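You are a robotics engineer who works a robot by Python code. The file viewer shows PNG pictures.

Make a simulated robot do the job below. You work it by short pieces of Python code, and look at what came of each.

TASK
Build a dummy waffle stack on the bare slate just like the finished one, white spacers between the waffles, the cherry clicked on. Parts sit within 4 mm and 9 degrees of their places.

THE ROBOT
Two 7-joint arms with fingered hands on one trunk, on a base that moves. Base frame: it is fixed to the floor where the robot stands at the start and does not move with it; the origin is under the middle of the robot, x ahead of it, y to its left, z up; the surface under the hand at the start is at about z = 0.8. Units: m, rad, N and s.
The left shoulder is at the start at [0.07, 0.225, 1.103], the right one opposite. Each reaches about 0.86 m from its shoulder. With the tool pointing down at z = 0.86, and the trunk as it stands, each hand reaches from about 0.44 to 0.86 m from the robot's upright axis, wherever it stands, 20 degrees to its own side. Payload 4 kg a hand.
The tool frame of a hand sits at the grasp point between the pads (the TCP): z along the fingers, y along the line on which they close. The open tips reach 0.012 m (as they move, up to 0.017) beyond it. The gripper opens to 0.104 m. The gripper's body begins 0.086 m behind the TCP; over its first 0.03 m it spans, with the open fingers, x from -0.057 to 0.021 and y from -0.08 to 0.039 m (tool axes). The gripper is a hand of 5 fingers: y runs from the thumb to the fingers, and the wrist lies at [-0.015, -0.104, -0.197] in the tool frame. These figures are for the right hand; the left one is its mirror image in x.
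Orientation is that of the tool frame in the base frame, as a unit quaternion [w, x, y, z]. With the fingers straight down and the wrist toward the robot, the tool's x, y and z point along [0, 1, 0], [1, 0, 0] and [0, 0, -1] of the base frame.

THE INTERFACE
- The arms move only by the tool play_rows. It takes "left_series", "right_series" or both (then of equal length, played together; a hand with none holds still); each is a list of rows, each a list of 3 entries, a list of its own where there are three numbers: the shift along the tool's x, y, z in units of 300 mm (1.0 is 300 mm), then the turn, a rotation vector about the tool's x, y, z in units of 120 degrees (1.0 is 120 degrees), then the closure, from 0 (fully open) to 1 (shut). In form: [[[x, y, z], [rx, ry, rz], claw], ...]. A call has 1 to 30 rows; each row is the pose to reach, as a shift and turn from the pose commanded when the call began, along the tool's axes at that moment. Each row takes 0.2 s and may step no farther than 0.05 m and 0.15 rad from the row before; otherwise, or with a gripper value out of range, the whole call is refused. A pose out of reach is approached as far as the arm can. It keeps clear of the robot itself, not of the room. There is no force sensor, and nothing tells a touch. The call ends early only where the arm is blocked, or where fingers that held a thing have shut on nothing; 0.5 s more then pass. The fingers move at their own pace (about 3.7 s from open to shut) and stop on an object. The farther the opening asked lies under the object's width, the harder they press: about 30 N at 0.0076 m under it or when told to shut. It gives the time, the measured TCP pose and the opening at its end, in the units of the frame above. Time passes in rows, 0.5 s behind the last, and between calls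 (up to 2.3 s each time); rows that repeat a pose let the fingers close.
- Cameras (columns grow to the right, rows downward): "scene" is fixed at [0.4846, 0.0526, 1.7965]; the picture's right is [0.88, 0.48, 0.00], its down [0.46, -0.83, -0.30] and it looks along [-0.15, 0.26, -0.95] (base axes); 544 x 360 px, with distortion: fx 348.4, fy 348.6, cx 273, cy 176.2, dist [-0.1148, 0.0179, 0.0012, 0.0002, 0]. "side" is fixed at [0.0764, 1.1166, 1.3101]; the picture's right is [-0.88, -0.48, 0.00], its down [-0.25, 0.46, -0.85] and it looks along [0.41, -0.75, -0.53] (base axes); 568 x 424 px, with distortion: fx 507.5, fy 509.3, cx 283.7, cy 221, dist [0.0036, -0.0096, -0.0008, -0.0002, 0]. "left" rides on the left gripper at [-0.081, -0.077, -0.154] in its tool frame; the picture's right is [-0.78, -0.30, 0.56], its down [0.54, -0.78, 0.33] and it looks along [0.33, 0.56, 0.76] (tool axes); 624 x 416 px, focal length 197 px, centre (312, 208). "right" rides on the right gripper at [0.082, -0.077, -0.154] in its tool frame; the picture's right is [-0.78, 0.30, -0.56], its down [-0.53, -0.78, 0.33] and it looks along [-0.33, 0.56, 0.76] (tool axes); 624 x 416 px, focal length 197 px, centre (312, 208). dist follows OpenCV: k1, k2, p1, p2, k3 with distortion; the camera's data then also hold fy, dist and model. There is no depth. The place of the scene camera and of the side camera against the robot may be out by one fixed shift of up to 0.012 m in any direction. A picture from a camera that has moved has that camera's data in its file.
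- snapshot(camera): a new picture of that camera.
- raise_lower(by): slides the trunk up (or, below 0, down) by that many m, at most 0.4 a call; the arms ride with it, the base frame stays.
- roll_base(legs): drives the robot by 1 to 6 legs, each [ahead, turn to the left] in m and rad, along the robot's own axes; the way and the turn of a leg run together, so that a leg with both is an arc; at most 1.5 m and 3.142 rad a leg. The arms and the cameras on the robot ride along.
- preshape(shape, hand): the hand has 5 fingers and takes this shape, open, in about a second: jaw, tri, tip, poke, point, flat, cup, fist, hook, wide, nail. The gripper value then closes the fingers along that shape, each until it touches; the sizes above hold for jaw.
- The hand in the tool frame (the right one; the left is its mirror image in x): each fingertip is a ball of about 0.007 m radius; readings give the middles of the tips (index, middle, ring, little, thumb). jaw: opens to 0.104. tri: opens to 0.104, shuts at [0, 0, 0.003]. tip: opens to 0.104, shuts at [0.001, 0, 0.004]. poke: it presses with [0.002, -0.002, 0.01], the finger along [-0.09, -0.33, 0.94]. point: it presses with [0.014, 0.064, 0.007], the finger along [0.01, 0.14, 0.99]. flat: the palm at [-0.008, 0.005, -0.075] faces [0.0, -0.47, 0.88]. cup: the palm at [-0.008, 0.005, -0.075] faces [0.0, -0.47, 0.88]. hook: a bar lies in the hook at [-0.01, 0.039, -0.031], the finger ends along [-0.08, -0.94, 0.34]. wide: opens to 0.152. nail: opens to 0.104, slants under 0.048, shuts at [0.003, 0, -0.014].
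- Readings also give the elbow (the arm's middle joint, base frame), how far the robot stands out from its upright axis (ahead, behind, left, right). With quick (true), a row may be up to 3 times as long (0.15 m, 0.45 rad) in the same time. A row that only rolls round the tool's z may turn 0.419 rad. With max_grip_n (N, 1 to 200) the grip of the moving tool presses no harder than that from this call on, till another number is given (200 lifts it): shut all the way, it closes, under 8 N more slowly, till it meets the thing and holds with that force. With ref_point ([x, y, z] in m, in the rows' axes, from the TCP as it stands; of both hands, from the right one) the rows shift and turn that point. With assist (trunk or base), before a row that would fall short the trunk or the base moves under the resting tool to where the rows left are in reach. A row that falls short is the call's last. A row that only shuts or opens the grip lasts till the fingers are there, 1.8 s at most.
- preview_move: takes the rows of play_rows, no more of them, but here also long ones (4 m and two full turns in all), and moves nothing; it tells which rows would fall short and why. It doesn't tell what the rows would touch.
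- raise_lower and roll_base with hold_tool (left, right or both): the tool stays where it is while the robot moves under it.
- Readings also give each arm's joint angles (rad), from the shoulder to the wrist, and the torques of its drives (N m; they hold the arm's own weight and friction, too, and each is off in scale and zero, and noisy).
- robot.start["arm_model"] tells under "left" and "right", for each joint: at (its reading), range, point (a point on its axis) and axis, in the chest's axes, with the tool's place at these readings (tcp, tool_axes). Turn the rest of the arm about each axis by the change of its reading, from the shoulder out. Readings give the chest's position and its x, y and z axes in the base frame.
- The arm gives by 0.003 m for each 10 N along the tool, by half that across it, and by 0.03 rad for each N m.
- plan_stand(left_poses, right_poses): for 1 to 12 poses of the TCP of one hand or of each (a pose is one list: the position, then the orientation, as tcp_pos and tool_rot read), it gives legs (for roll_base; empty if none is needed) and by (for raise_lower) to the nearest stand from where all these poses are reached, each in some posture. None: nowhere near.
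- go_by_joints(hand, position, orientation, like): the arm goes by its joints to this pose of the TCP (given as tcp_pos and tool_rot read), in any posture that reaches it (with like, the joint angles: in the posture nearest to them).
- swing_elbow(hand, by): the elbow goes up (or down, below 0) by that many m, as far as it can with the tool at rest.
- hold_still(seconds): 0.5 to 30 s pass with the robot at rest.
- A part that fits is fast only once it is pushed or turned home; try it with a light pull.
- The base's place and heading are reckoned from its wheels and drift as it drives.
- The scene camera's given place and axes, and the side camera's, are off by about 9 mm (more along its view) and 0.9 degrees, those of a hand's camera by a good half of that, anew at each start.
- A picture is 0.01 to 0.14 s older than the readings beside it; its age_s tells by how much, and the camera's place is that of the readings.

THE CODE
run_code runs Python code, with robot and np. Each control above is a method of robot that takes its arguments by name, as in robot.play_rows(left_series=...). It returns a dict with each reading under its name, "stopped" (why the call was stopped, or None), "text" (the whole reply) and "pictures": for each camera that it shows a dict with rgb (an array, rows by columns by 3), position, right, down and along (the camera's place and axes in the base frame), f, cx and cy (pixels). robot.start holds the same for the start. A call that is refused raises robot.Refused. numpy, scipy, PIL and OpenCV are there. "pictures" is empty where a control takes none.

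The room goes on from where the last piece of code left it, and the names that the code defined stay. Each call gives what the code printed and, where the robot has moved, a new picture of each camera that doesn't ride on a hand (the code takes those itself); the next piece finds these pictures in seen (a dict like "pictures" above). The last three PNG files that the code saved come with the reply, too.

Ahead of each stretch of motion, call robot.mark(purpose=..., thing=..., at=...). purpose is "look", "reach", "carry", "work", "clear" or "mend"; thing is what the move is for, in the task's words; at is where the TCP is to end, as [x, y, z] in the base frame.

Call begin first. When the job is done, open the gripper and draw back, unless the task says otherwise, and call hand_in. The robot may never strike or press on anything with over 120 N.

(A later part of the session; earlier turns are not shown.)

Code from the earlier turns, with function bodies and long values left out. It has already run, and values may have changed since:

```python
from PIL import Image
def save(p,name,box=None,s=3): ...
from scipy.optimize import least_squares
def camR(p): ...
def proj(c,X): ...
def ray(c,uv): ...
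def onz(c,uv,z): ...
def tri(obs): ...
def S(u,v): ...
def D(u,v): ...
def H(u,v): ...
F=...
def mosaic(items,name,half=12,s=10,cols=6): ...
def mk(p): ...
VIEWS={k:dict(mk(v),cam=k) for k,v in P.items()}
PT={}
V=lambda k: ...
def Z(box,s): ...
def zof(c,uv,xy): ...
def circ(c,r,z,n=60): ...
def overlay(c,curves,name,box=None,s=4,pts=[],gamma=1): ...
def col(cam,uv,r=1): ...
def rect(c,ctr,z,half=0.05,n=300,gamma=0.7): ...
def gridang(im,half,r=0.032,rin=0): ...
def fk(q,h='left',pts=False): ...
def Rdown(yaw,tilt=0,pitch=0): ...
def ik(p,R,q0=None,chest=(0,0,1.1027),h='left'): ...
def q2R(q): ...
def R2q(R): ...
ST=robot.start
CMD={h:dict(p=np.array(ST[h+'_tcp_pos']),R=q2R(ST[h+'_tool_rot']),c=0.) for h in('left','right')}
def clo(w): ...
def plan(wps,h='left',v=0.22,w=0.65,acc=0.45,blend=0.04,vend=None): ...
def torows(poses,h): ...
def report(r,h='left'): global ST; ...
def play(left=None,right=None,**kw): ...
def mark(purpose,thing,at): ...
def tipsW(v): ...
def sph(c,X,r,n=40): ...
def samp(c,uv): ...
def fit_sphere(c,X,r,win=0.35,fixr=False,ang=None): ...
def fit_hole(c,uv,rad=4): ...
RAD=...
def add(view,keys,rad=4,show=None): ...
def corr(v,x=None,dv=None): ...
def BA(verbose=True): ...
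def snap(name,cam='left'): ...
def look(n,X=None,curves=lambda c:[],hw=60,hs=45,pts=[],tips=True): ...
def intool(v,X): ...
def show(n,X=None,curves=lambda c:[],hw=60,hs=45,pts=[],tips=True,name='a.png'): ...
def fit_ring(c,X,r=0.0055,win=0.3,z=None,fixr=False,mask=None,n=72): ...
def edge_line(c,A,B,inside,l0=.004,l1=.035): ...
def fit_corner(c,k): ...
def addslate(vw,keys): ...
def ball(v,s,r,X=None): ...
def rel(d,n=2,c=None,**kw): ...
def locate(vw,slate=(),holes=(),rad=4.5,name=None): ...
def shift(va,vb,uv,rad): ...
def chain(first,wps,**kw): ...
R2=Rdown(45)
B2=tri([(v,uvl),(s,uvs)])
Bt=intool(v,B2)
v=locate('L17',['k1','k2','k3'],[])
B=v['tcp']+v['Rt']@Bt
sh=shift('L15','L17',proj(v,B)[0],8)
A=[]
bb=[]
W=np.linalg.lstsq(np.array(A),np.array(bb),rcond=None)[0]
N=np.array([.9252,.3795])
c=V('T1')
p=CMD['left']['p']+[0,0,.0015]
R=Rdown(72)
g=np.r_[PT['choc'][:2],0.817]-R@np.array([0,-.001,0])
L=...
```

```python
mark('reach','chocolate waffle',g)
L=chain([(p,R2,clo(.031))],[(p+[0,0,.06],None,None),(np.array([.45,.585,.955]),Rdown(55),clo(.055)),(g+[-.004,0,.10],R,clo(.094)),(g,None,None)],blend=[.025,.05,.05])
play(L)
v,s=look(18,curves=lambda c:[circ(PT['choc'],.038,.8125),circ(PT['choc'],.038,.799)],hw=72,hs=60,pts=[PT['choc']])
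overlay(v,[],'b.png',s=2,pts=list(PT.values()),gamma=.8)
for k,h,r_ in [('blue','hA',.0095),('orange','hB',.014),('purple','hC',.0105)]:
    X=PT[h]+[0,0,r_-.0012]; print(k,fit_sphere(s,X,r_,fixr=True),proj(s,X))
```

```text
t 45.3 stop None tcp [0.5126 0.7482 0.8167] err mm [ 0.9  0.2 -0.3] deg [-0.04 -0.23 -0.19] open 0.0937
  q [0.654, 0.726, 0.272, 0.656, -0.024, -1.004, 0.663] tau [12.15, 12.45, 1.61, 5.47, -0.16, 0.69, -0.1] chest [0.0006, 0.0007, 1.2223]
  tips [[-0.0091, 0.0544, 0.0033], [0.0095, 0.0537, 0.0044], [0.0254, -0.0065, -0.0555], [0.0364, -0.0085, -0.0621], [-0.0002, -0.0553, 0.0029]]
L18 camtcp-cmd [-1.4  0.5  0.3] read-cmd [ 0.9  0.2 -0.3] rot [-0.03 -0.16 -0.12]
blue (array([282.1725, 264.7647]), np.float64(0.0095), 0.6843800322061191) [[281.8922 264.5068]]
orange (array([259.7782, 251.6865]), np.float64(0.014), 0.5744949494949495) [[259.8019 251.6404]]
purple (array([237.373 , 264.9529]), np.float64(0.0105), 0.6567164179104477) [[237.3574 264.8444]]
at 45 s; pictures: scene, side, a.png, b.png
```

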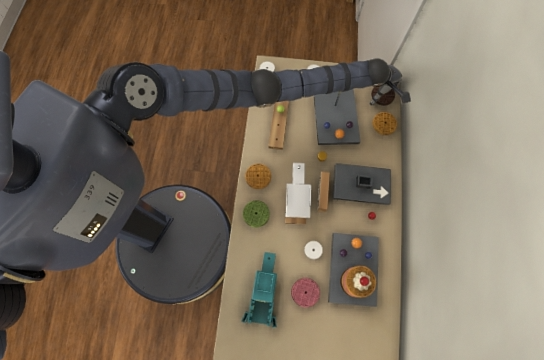

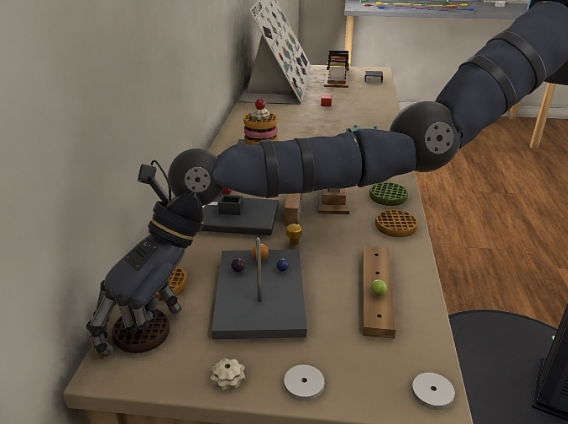

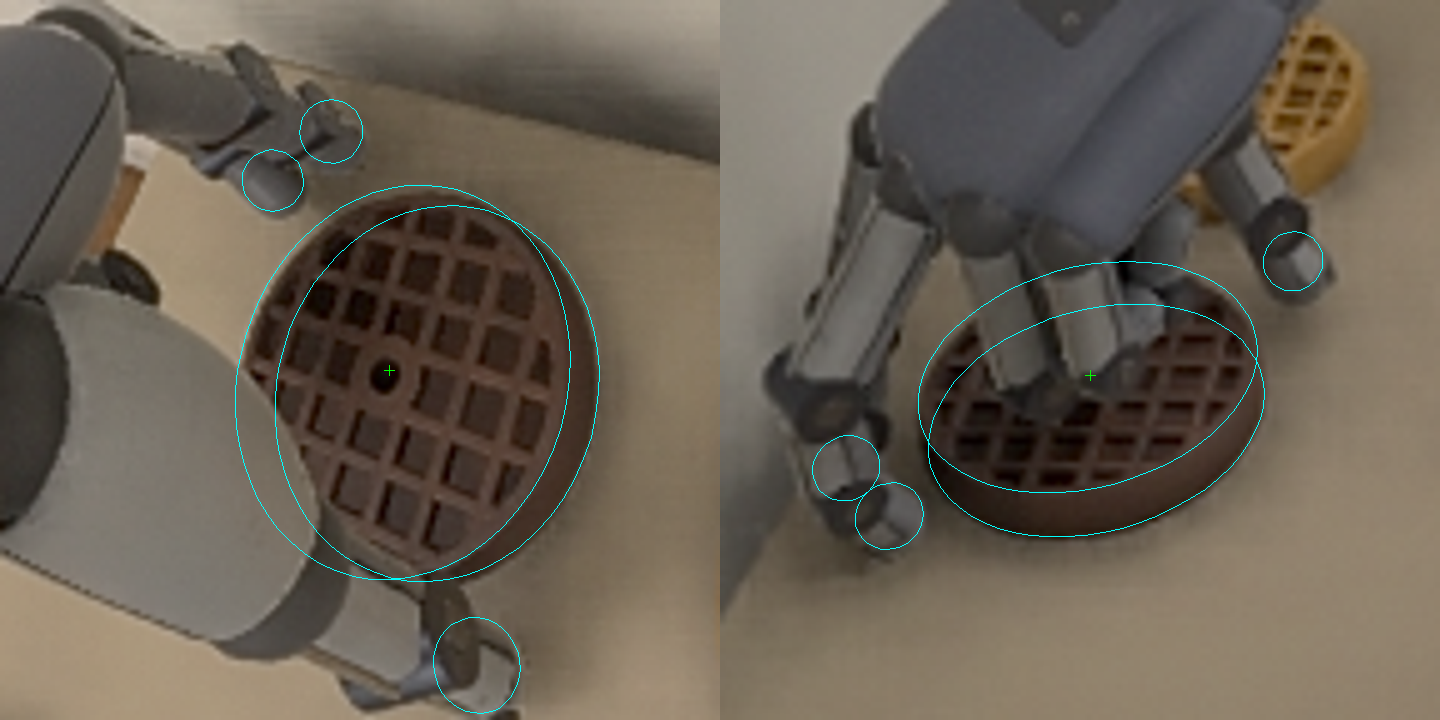

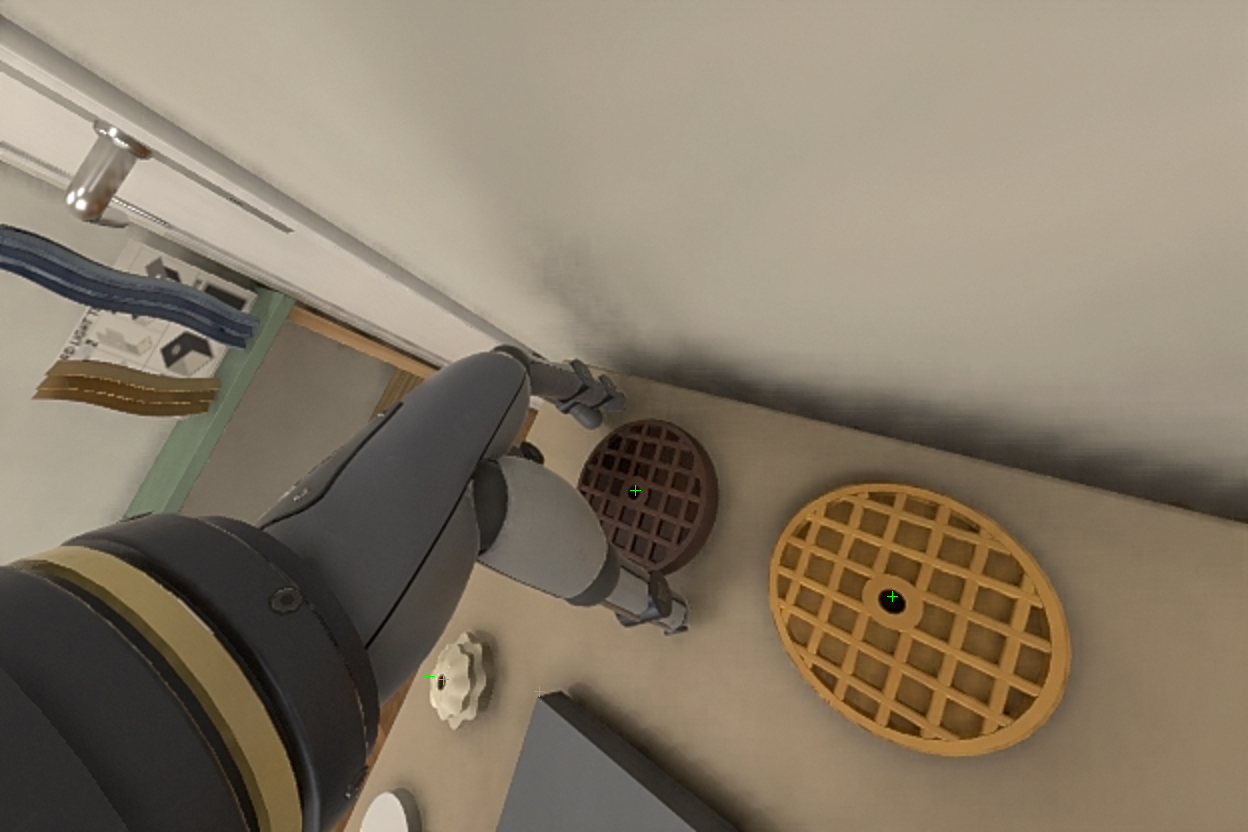

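```python
it=add('L18',['choc'],6)+add('L18',['gold2'],10)+add('L18',['cream'],5)+addslate('L18',['k4'])
mosaic(it,'c.png',half=9,s=11)
BA(False); v=V('L18')
for k in ['choc','gold2','cream','rodbase','rodtop','hA','sp2']: print(k,PT[k])
print('tcp-cmd',v['tcp']-v['cmd'],'in tool',intool(v,PT['choc']))
for vw,k in [('L18','gold2'),('L2','gold1'),('L18','choc')]:
    print(vw,fit_ring(V(vw),PT[k],.0035),gridang(rect(V(vw),PT[k],PT[k][2]),.05,r=.028))
c=V('L14'); overlay(c,[circ(PT['gold1'],.036,PT['gold1'][2]),circ(PT['gold1'],.038,.805)],'a.png',(480,130,624,275),7)
overlay(v,[circ(PT['choc'],.036,PT['choc'][2]),circ(PT['choc'],.038,.801)],'b.png',(280,180,400,330),7,gamma=.6)
```

```text
k1 [0.5134 0.5469 0.8155] [1.2 1.1 2.4] {'L1': [0.4, -0.4]}
k2 [0.4025 0.4808 0.8153] [1.1 1.1 2.4] {'T1': [-0.5, 0.2]}
k3 [0.3057 0.6431 0.8157] [1.  1.  2.4] {'T1': [1.0, -0.1]}
k4 [0.417  0.7097 0.8155] [1.1 1.  2.4] {'T1': [-0.5, -0.1]}
left cam [ 0.0001 -0.0002 -0.0014 -0.0032 -0.0018 -0.0008] [0.0017 0.0013 0.0019 0.0018 0.0018 0.0019] cost 34.7
L5 dv [-0.4 -1.   0.2 -0.9 -0.8  0.8]
L10 dv [-0.2  0.6 -0.1 -0.1 -0.2  0.7]
L18 dv [ 0.3  0.2 -0.2 -0.   0.  -0.1]
choc [0.5115 0.746  0.8118]
gold2 [0.5569 0.6497 0.8117]
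cream [0.3618 0.7521 0.8176]
rodbase [0.3918 0.6256 0.8154]
rodtop [0.3911 0.6236 0.9251]
hA [0.4    0.543  0.8158]
sp2 [0.2725 0.7158 0.8056]
tcp-cmd [-0.0011  0.0007  0.0001] in tool [-0.0017 -0.0023  0.0053]
L18 (array([0.5569, 0.6498, 0.8117]), np.float64(0.0034499483301645797), 1.0) (24, np.float64(0.011))
L2 (array([0.2906, 0.3031, 0.8118]), np.float64(0.0035163002706318056), 1.0) (29, np.float64(0.011))
L18 (array([0.5116, 0.7461, 0.8118]), np.float64(0.0034592501146193597), 1.0) (27, np.float64(0.011))
at 45 s; pictures: c.png, a.png, b.png
```

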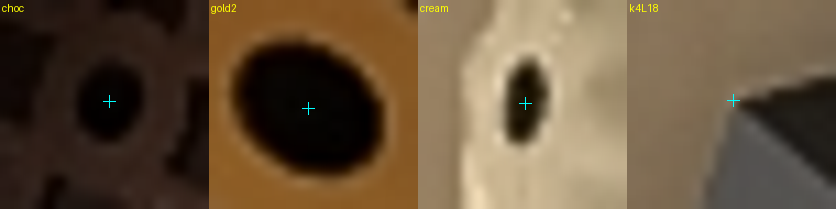

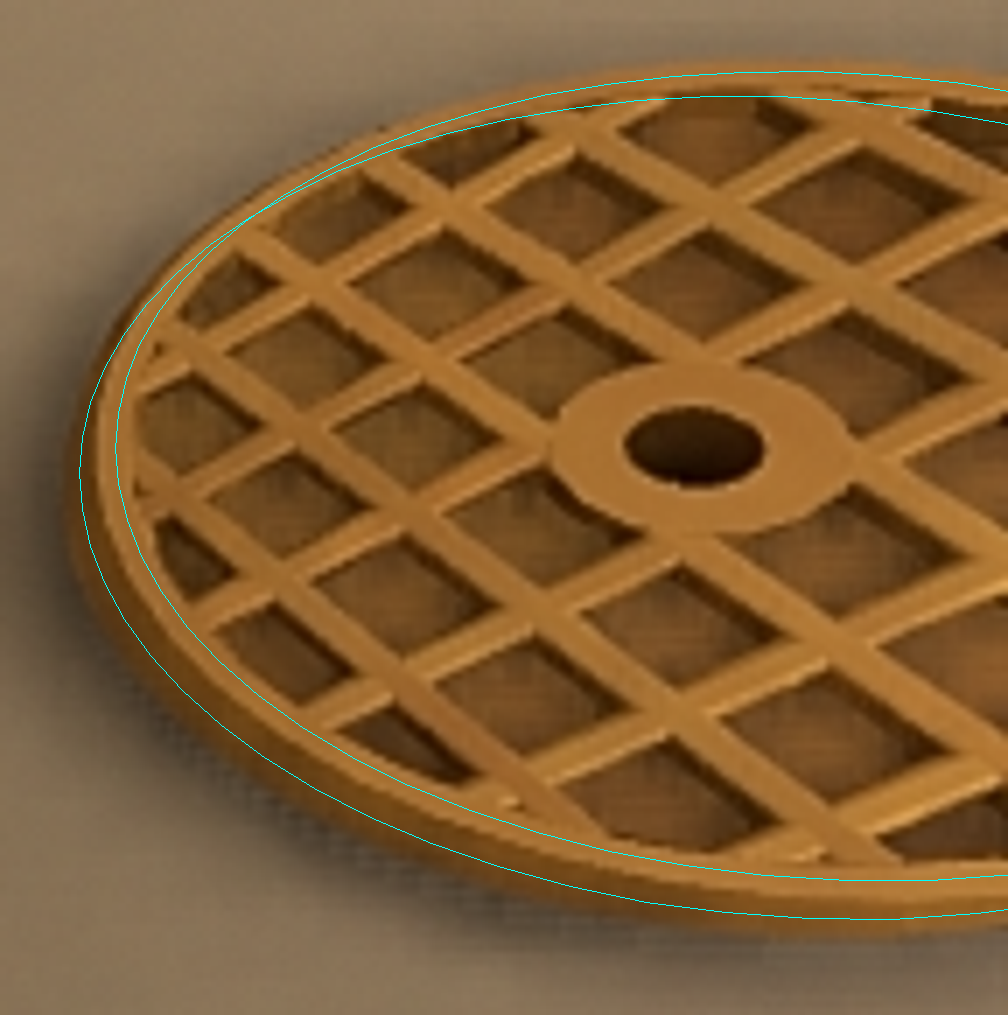

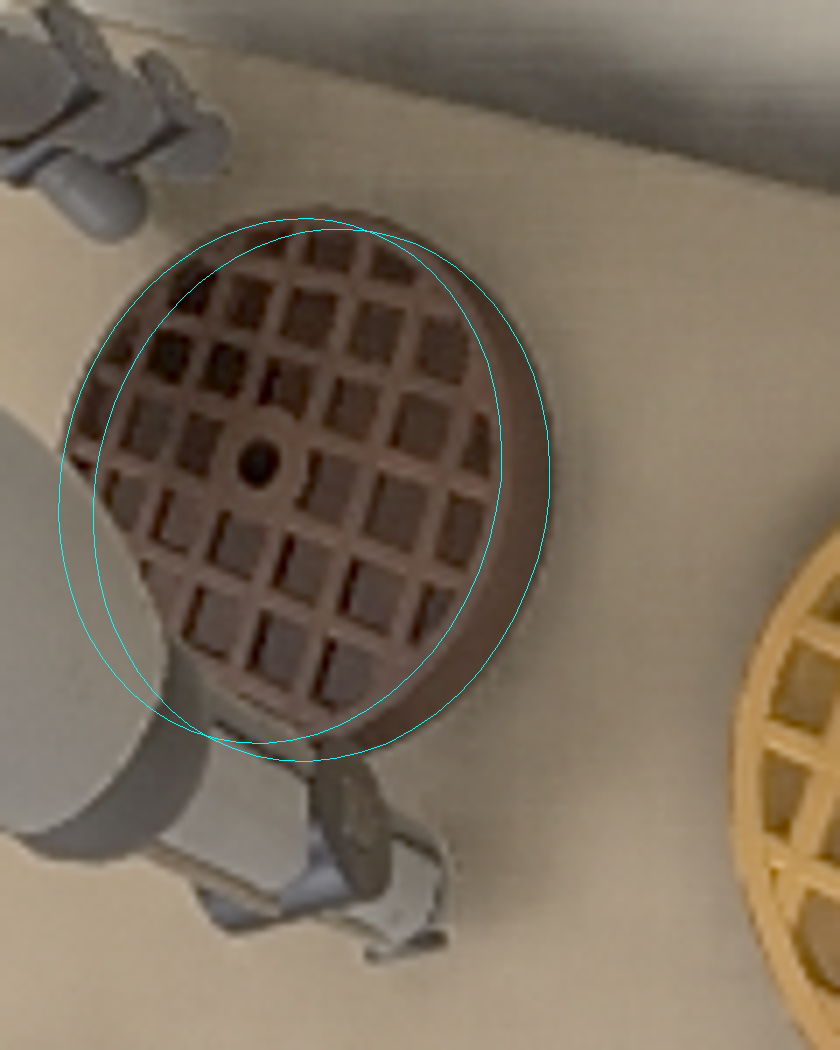

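```python
p=CMD['left']['p']+R@np.array([-.0015,-.0015,.0035])
mark('reach','chocolate waffle',p)
play([(p,R,clo(.089)),(p,R,clo(.06))],max_grip_n=8)
v,s=look(19); v=locate('L19',['k4'],['gold2','cream'],rad=10)
Xw,rr,q=fit_ring(v,PT['choc'],.0035,win=.6); print(Xw,rr,q,intool(v,Xw))
show(19,curves=lambda c:[circ(Xw,.037,Xw[2]),circ(Xw,.0035,Xw[2])],hw=60,hs=45,tips=False)
locate('L14',['hA','k1','k2'],['gold1'],rad=11)
def rodstrip(c,xy,z0=.82,z1=.935):
    d=np.r_[xy-c['t'][:2],0]; d/=np.linalg.norm(d); n=np.array([d[1],-d[0],0]); o=np.linspace(-.008,.008,161); zs=np.linspace(z1,z0,575)
    X=np.r_[xy,0]+o[None,:,None]*n+zs[:,None,None]*np.array([0,0,1.]); I=samp(c,proj(c,X.reshape(-1,3)).reshape(len(zs),len(o),2)); I=255*np.clip(I/255,0,1)**.7
    I[::4,55]=(0,255,255); I[::4,105]=(0,255,255); return I.astype(np.uint8),n
st=[rodstrip(V(k),PT['rodbase'][:2]) for k in ['side','S18','T1','L2','L4','L5','L10','L14']]
print([x[1][:2].round(2) for x in st]); Image.fromarray(np.hstack([x[0] for x in st])).save('b.png')
```

```text
t 46.8 stop None tcp [0.5131 0.747  0.8153] err mm [0.4 0.9 1.8] deg [ 0.06 -0.36 -0.19] open 0.0748
  q [0.653, 0.723, 0.271, 0.653, -0.03, -0.998, 0.67] tau [12.69, 11.82, 1.64, 5.01, -0.16, 0.73, -0.2] chest [0.0005, 0.0008, 1.2223]
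  tips [[-0.009, 0.0412, 0.0033], [0.0095, 0.0413, 0.0042], [0.0246, -0.007, -0.0604], [0.0357, -0.0083, -0.0648], [-0.0004, -0.0439, 0.0043]]
L19 camtcp-cmd [-1.  -0.9  0.6] read-cmd [0.4 0.9 1.8] rot [-0.09 -0.2  -0.14]
L19 dv [ 0.   1.8  0.2 -0.1 -0.1  0.3] tcp-cmd [-1.   0.9  0.7] {'k4': [-0.3, -0.0], 'gold2': [-0.0, -0.1], 'cream': [0.3, 0.2]}
[0.5113 0.7444 0.8118] 0.0034379780569812695 1.0 [-0.0004 -0.0026  0.0024]
L14 dv [ 1.3  1.8 -0.5 -0.2  0.2  0.6] tcp-cmd [-1.8 -0.4  1.6] {'hA': [0.1, -0.0], 'k1': [-0.1, 0.5], 'k2': [-0.1, -0.1], 'gold1': [-0.0, -0.1]}
[array([-0.84, -0.54]), array([-0.84, -0.54]), array([0.99, 0.15]), array([ 0.9 , -0.43]), array([0.96, 0.26]), array([0.96, 0.26]), array([ 0.65, -0.76]), array([ 0.84, -0.54])]
at 47 s; pictures: scene, side, a.png, b.png
```

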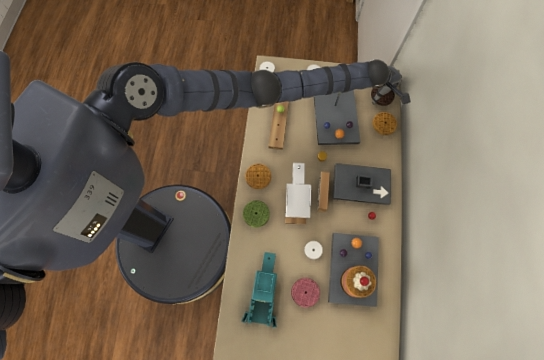

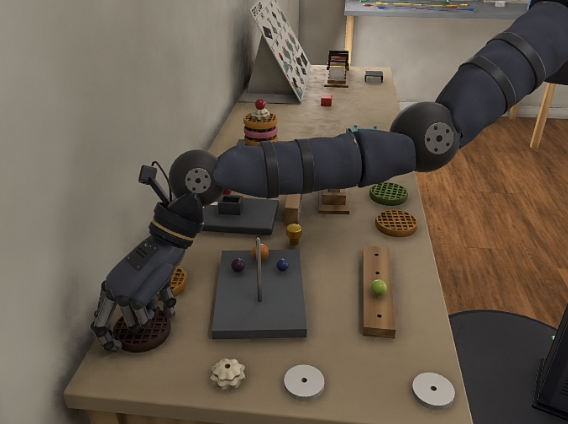

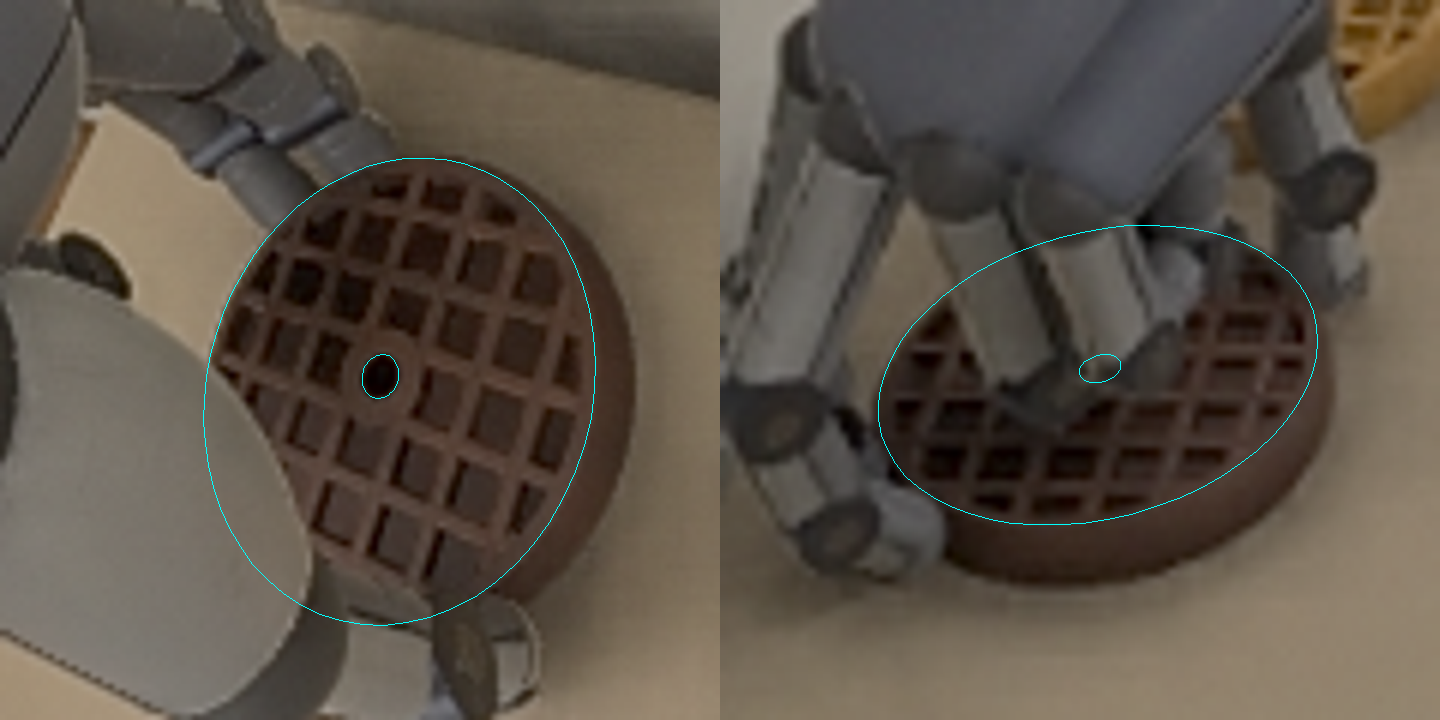

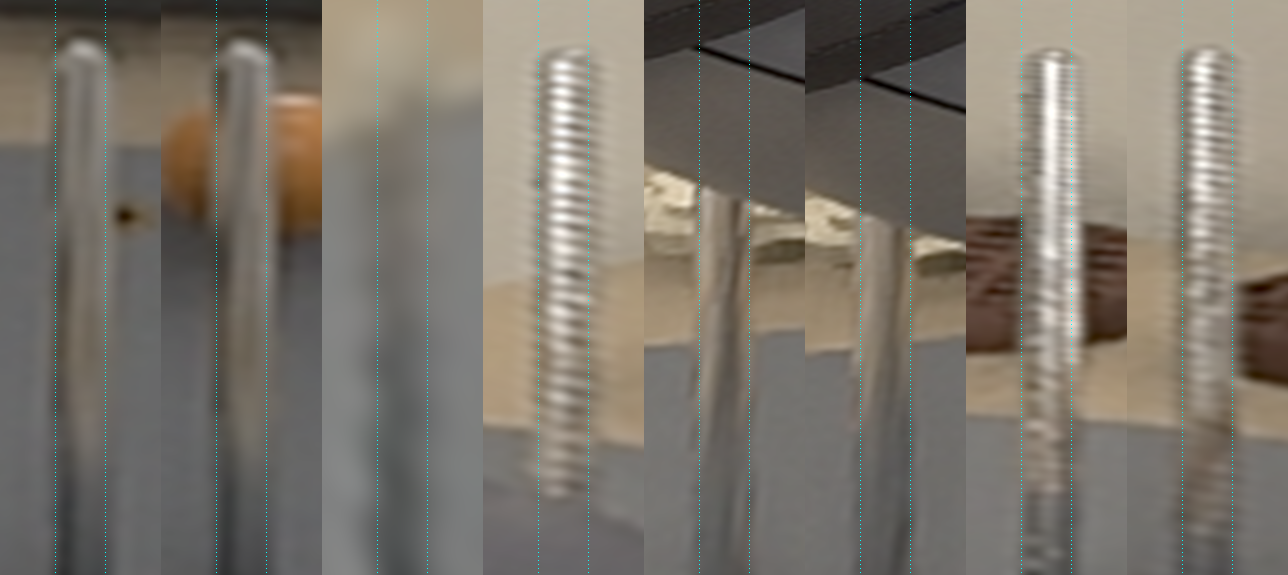

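```python
ROD=np.array([0.3918,0.6248,0.9255]); ZS=0.8157
for k,h,r_ in [('fb','hA',.0095),('fo','hB',.014),('fp','hC',.0105)]: PT[k]=PT[h]+[0,0,r_-(.0016 if k=='fo' else .0011)]; RAD[k]=r_
Ht=intool(v,Xw); R2=Rdown(75.7); E=np.array([-.0003,.001,.0008])
hov=ROD+[0,0,.014+.006]-R2@Ht-E
p=CMD['left']['p']
mark('carry','chocolate waffle',np.r_[hov[:2],.853])
play(plan([(p+[-.004,-.003,.145],None,None),(hov+[0,0,.022],R2,None),(hov,None,None)],blend=[.06,.015]))
v,s=look(20,hw=60,hs=45,tips=False)
overlay(v,[],'b.png',s=2,pts=list(PT.values()),gamma=.8)
```

```text
t 49.3 stop None tcp [0.3925 0.6275 0.9498] err mm [0.1 1.1 2.7] deg [-0.1   0.13 -0.29] open 0.0747
  q [0.127, 0.627, 0.59, 1.834, 0.028, -1.798, 0.709] tau [7.97, 12.29, 2.79, 3.88, -0.29, 0.61, -0.16] chest [0.0005, 0.0007, 1.2226]
  tips [[-0.009, 0.0412, 0.0033], [0.0095, 0.0413, 0.0042], [0.0249, -0.0057, -0.0658], [0.037, -0.006, -0.0702], [-0.0004, -0.0439, 0.0043]]
L20 camtcp-cmd [-1.8 -2.   1.3] read-cmd [0.1 1.1 2.7] rot [ 0.05  0.17 -0.12]
at 49 s; pictures: scene, side, a.png, b.png
```

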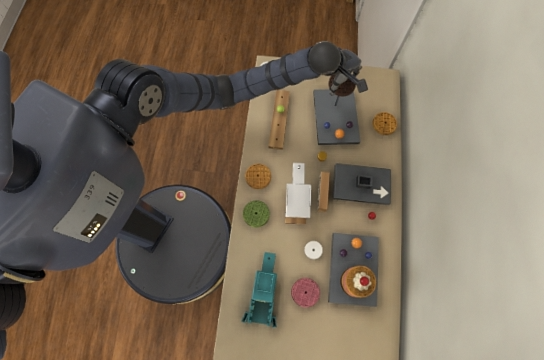

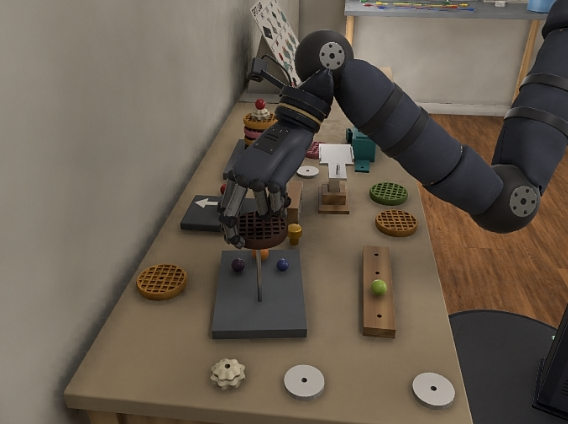

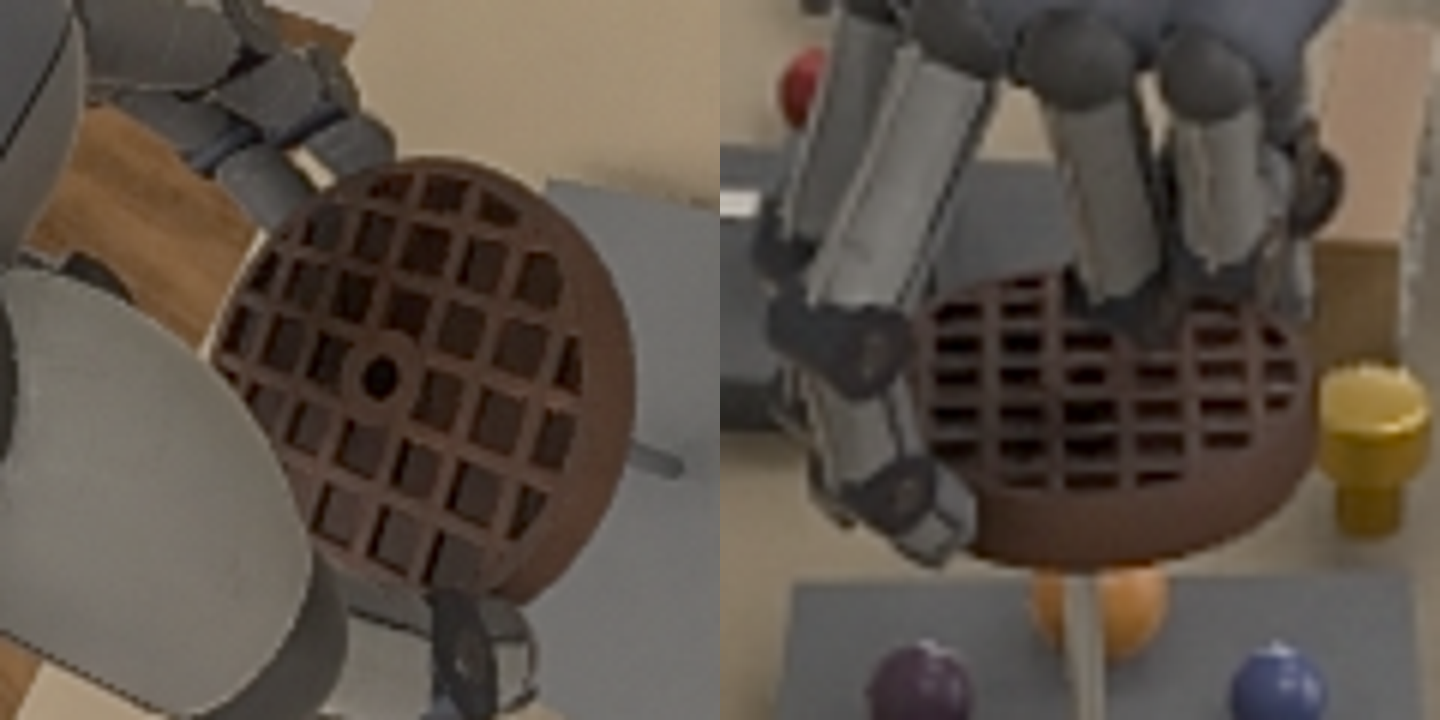

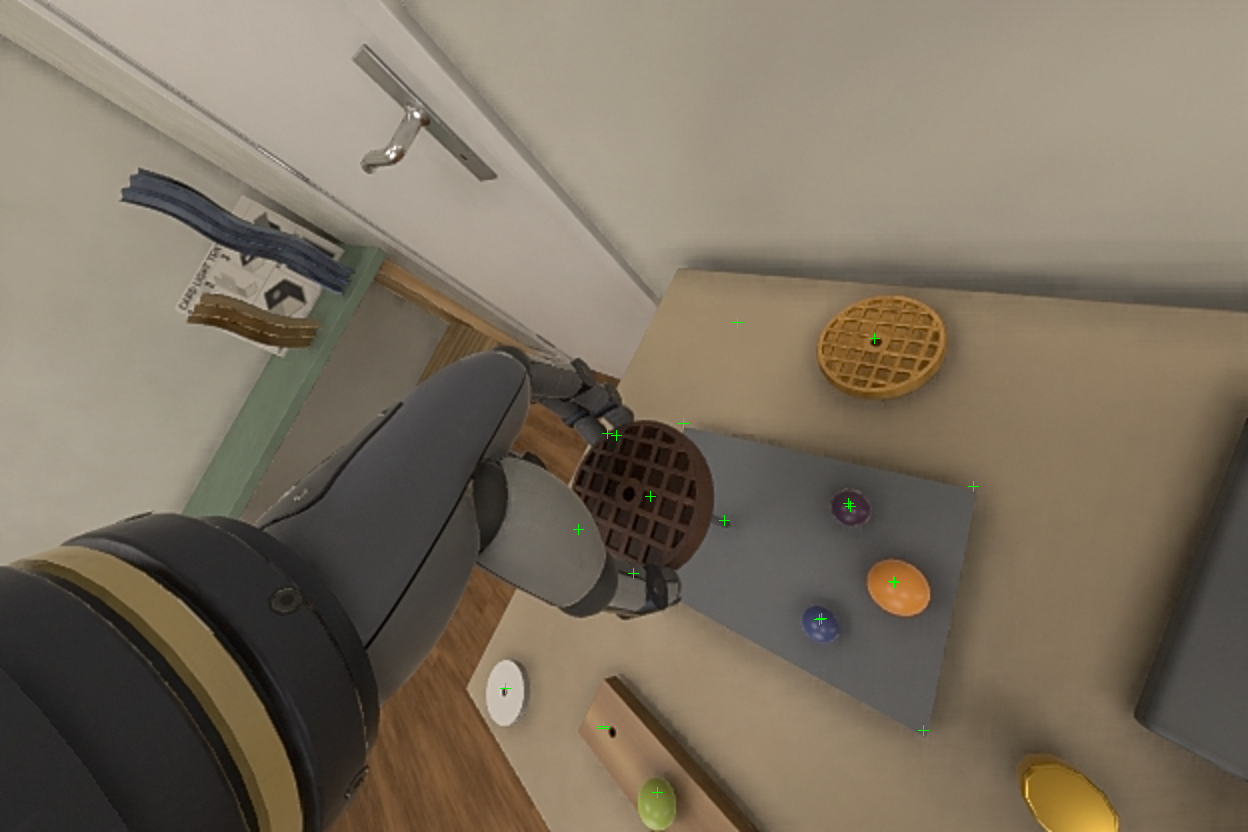

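```python
sc=snap('T20','scene')
v=locate('L20',['k1','k2'],['gold2','sp1','fo'],rad=4)
for k,uv in VIEWS['L20']['obs'].items(): F.setdefault(k,{})['L20']=tuple(uv)
it=add('L20',['fb','fo','fp'])+add('S18',['fb','fo','fp'])+add('T20',['fb','fo','fp'])
del F['rodtop']
def anchor(): return np.mean([PT[k] for k in ['hA','hB','hC','k1','k2','k3','k4']],0)
RODREL=ROD-anchor()
BA(False); ROD=anchor()+RODREL; ZS=PT['hA'][2]; print(ROD,ZS,[(PT[a_]-PT[b_])*1000 for a_,b_ in [('fb','hA'),('fo','hB'),('fp','hC')]])
v19=locate('L19',['k4'],['gold2','cream'],rad=10); Ht=intool(v19,fit_ring(v19,np.r_[Xw[:2],PT['choc'][2]],.0035,win=.6)[0]); print(Ht)
def held(vw,Ht,r=.0035):
    v=V(vw); X=v['tcp']+v['Rt']@Ht; X2,rr,q=fit_ring(v,X,r,win=.6); print('hole r',round(rr*1000,2),'q',round(q,2),'slip',((X2-X)*1000).round(1),'to rod top',((X2-ROD)*1000).round(1),'tcp-cmd',((v['tcp']-v['cmd'])*1000).round(1)); return X2
X=held('L20',Ht)
def grid(X,ang):
    a=np.radians(ang); e1=np.array([np.cos(a),np.sin(a),0]); e2=np.array([-e1[1],e1[0],0]); out=[]
    for k in (-1.5,1.5):
        out+=[np.array([X+k*.011*e1-.03*e2,X+k*.011*e1+.03*e2]),np.array([X+k*.011*e2-.03*e1,X+k*.011*e2+.03*e1])]
    return out
show(20,curves=lambda c:[circ(X,.037,X[2]),circ(X,.0035,X[2]),circ(ROD,.0025,ZS)]+grid(X,30.7),hw=60,hs=45,tips=False)
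```

```text
L20 dv [ 0.9  2.5 -0.1  0.  -0.7 -0.1] tcp-cmd [-0.9  0.5  1.2] {'k1': [0.0, -0.1], 'k2': [-0.0, 0.1], 'gold2': [0.3, -0.3], 'sp1': [0.5, 0.1], 'fo': [-0.9, 0.1]}
L20 fb r 9.42 q 0.75 [-0.7 -0. ]
L20 fo r 13.97 q 1.0 [ 0.9 -0.1]
L20 fp r 10.11 q 0.88 [-0.3 -0. ]
S18 fb r 9.11 q 0.7 [0.  0.5]
S18 fo r 13.69 q 0.73 [ 0.  -0.2]
S18 fp r 10.4 q 0.71 [-0.   0.1]
T20 fb r 9.79 q 0.66 [-0.  -0.3]
T20 fo r 13.25 q 0.82 [-0.1  0.2]
T20 fp r 10.38 q 0.71 [-0.  -0.1]
k2 [0.4034 0.4799 0.8149] [1.  0.9 2.5] {'T1': [-0.5, 0.2]}
k3 [0.3065 0.6424 0.8152] [0.9 0.8 2.5] {'T1': [1.0, -0.1]}
k4 [0.4179 0.7091 0.8151] [1.  0.8 2.5] {'T1': [-0.5, -0.1]}
left cam [ 0.0009 -0.0009 -0.0013 -0.0025 -0.0013 -0.0016] [0.0016 0.0013 0.0019 0.0017 0.0017 0.0019] cost 37.1
L10 dv [-0.4  0.5 -0.   0.3  0.5  0.3]
L18 dv [-0.  -0.4 -0.3 -0.   0.  -0.1]
L20 dv [ 0.4  1.4 -0.   0.7 -2.3  0. ]
[0.3927 0.624  0.9251] 0.8154253391224453 [array([-0.5918,  0.5017,  8.0205]), array([ 0.5302, -0.5276, 12.2768]), array([-0.1529,  0.2353,  9.3524])]
L19 dv [-0.3  1.2  0.1 -0.1 -0.1  0.3] tcp-cmd [-1.3  0.3  0.7] {'k4': [-0.3, -0.0], 'gold2': [-0.0, -0.1], 'cream': [0.3, 0.2]}
[-0.0014 -0.0022  0.0027]
hole r 3.42 q 1.0 slip [-0.2 -0.3  0. ] to rod top [-1.1 -1.  20.6] tcp-cmd [-1.5 -0.7  1.3]
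at 49 s; pictures: a.png
```

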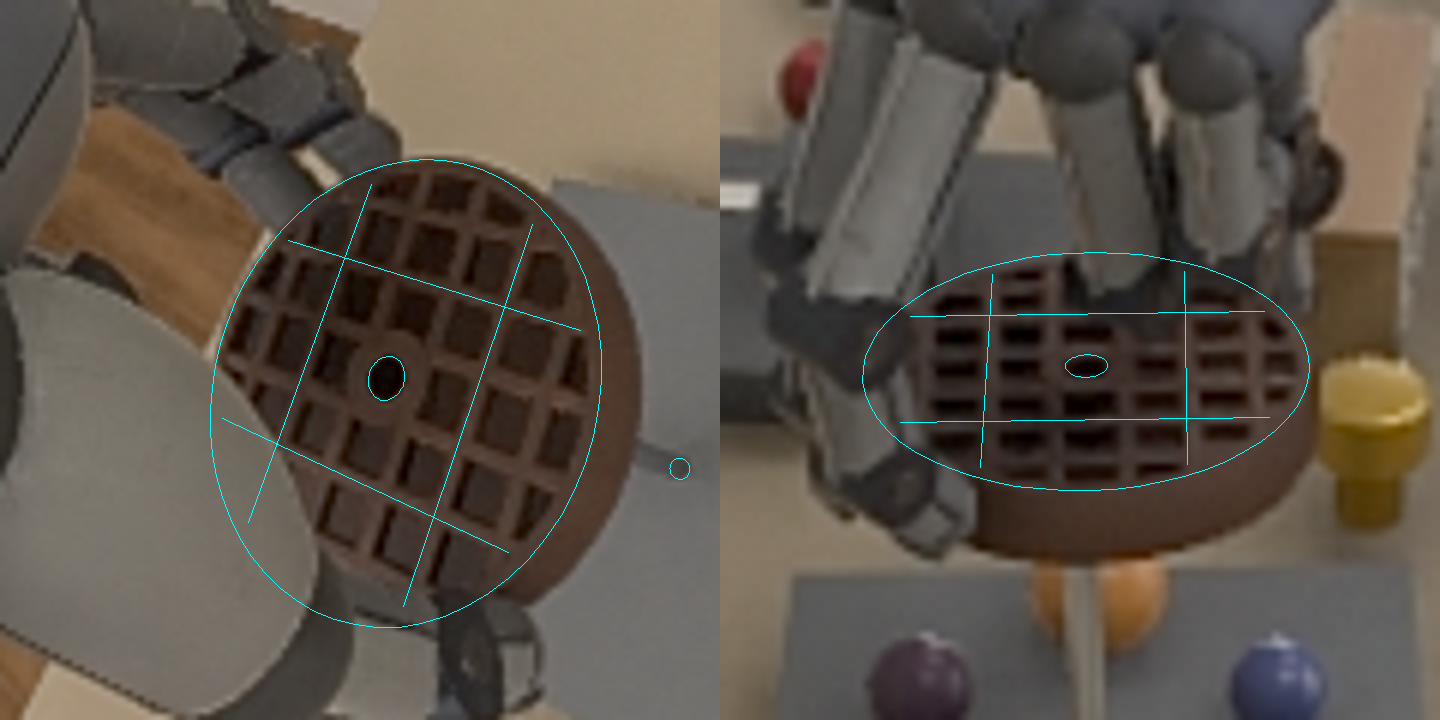

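```python
def locate(vw,slate=(),holes=(),rad=4.5,name=None):
    for it_ in range(3):
        c=V(vw); o={}
        for k in slate: o[k]=fit_corner(c,k) if k[0]=='k' else proj(c,fit_ring(c,PT[k],fixr=True,r=.0054)[0])[0]
        for k in holes:
            if k in RAD: o[k]=fit_sphere(c,PT[k],RAD[k],fixr=True)[0]
            else:
                u=proj(c,PT[k])[0]; o[k]=fit_hole(c,u,np.linalg.norm(proj(c,circ(PT[k],.0035,PT[k][2]))-u,axis=1).max()*1.3+1.5)
        X=np.array([PT[k] for k in o]); uv=np.array(list(o.values()))
        f=least_squares(lambda d:np.r_[((proj(corr(VIEWS[vw],None,d),X)-uv)/.25).ravel(),d[:3]/.0013,d[3:]/.0012],np.zeros(6),x_scale=.001,loss='soft_l1',f_scale=1.5)
        VIEWS[vw]['dv']=f.x
    c=V(vw); print(vw,'dv',(f.x*1000).round(1),'tcp-cmd',((c['tcp']-c['cmd'])*1000).round(1),{k:(proj(c,PT[k])[0]-o[k]).round(1).tolist() for k in o})
    if name: mosaic([(k,c['rgb'],o[k]) for k in o],name,half=9,s=11,cols=7)
    VIEWS[vw]['obs']=o
    return c
p=CMD['left']['p']+[.0013,.001,0]
play([(p-[0,0,z],R2,CMD['left']['c']) for z in (.002,.006,.011,.017)])
v,s=look(21); v=locate('L21',['k1','k2'],['gold2','sp1','fo','fb','fp']); X=held('L21',Ht)
show(21,curves=lambda c:[circ(X,.037,X[2]),circ(X,.0035,X[2]),circ(ROD,.0025,ZS)],hw=60,hs=45,tips=False)
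```

```text
t 50.4 stop None tcp [0.3927 0.6269 0.9317] err mm [-1.  -0.5  1.6] deg [-0.1   0.13 -0.29] open 0.0747
  q [0.11, 0.604, 0.586, 1.812, 0.017, -1.751, 0.717] tau [6.97, 11.69, 3.2, 4.3, -0.35, 0.76, -0.12] chest [0.0005, 0.0007, 1.2226]
  tips [[-0.009, 0.0412, 0.0033], [0.0095, 0.0413, 0.0042], [0.0249, -0.0057, -0.0658], [0.037, -0.006, -0.0702], [-0.0004, -0.0439, 0.0043]]
L21 camtcp-cmd [-0.8 -0.5  2.4] read-cmd [-1.  -0.5  1.6] rot [ 0.02  0.17 -0.11]
L21 dv [-0.6  0.2 -0.5  0.4 -0.2 -0.9] tcp-cmd [-1.4 -0.3  1.8] {'k1': [0.0, 0.6], 'k2': [-0.1, -0.2], 'gold2': [0.1, -0.6], 'sp1': [0.0, 0.2], 'fo': [-0.1, 0.2], 'fb': [-0.0, -0.3], 'fp': [0.1, 0.0]}
hole r 3.5 q 0.84 slip [-0.1 -0.3  0. ] to rod top [0.2 0.3 4.1] tcp-cmd [-1.4 -0.3  1.8]
at 50 s; pictures: scene, side, a.png
```

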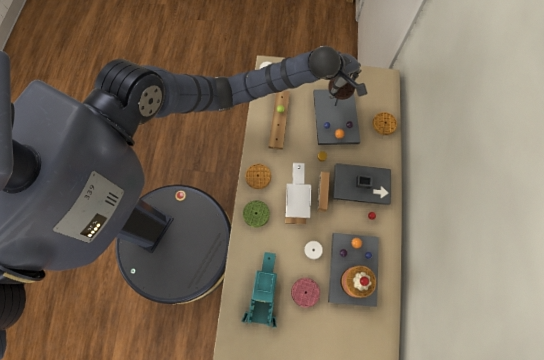

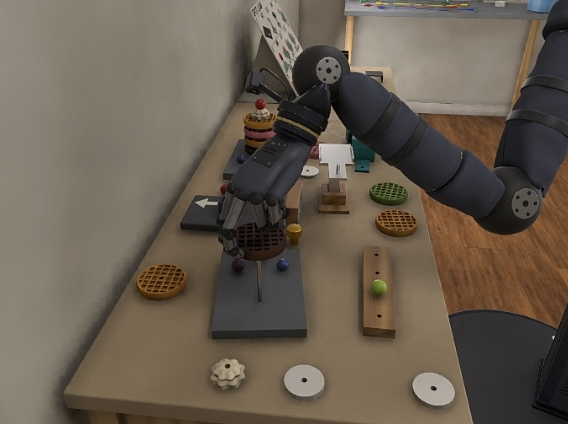

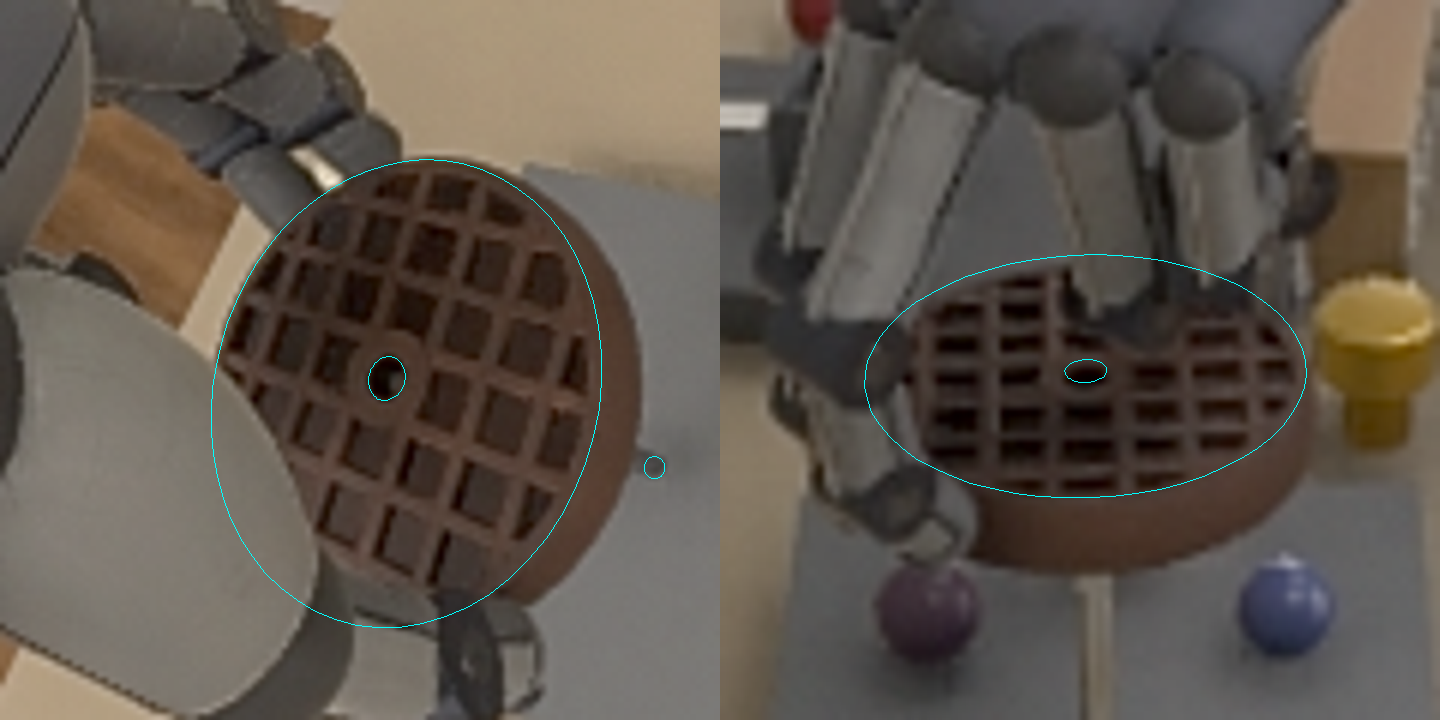

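```python
p=CMD['left']['p']+[-.0002,-.0002,-.080]
play(plan([(p,None,None)],v=.09))
v,s=look(22); v=locate('L22',['k1'],['gold2','fp','fb']); print((v['tcp']+v['Rt']@Ht-ROD)*1000, intool(v,ROD))
show(22,curves=lambda c:[np.array([ROD,ROD-[0,0,.07]])],hw=90,hs=60,tips=False,X=v['tcp']+[0,0,.03])
overlay(v,[],'b.png',s=2,pts=list(PT.values()),gamma=.8)
```

```text
t 52.0 stop None tcp [0.3942 0.6265 0.8503] err mm [ 0.7 -0.7  0.2] deg [-0.1   0.13 -0.29] open 0.0747
  q [0.035, 0.504, 0.571, 1.702, -0.038, -1.532, 0.764] tau [7.69, 10.82, 2.73, 4.79, -0.42, 0.71, -0.1] chest [0.0004, 0.0006, 1.2226]
  tips [[-0.009, 0.0412, 0.0033], [0.0086, 0.0414, 0.0043], [0.0249, -0.0057, -0.0658], [0.037, -0.006, -0.0702], [-0.0004, -0.0452, 0.0039]]
L22 camtcp-cmd [-0.6  1.1 -0.2] read-cmd [ 0.7 -0.7  0.2] rot [-0.01  0.18 -0.12]
L22 dv [-0.4 -0.6 -0.  -0.1 -0.   0.5] tcp-cmd [-1.   0.5 -0.2] {'k1': [-0.2, -0.8], 'gold2': [0.2, 0.0], 'fp': [0.1, 0.3], 'fb': [-0.0, 0.2]}
[  0.6271   1.1953 -77.8999] [-0.0009 -0.0036 -0.0752]
at 52 s; pictures: scene, side, a.png, b.png
```

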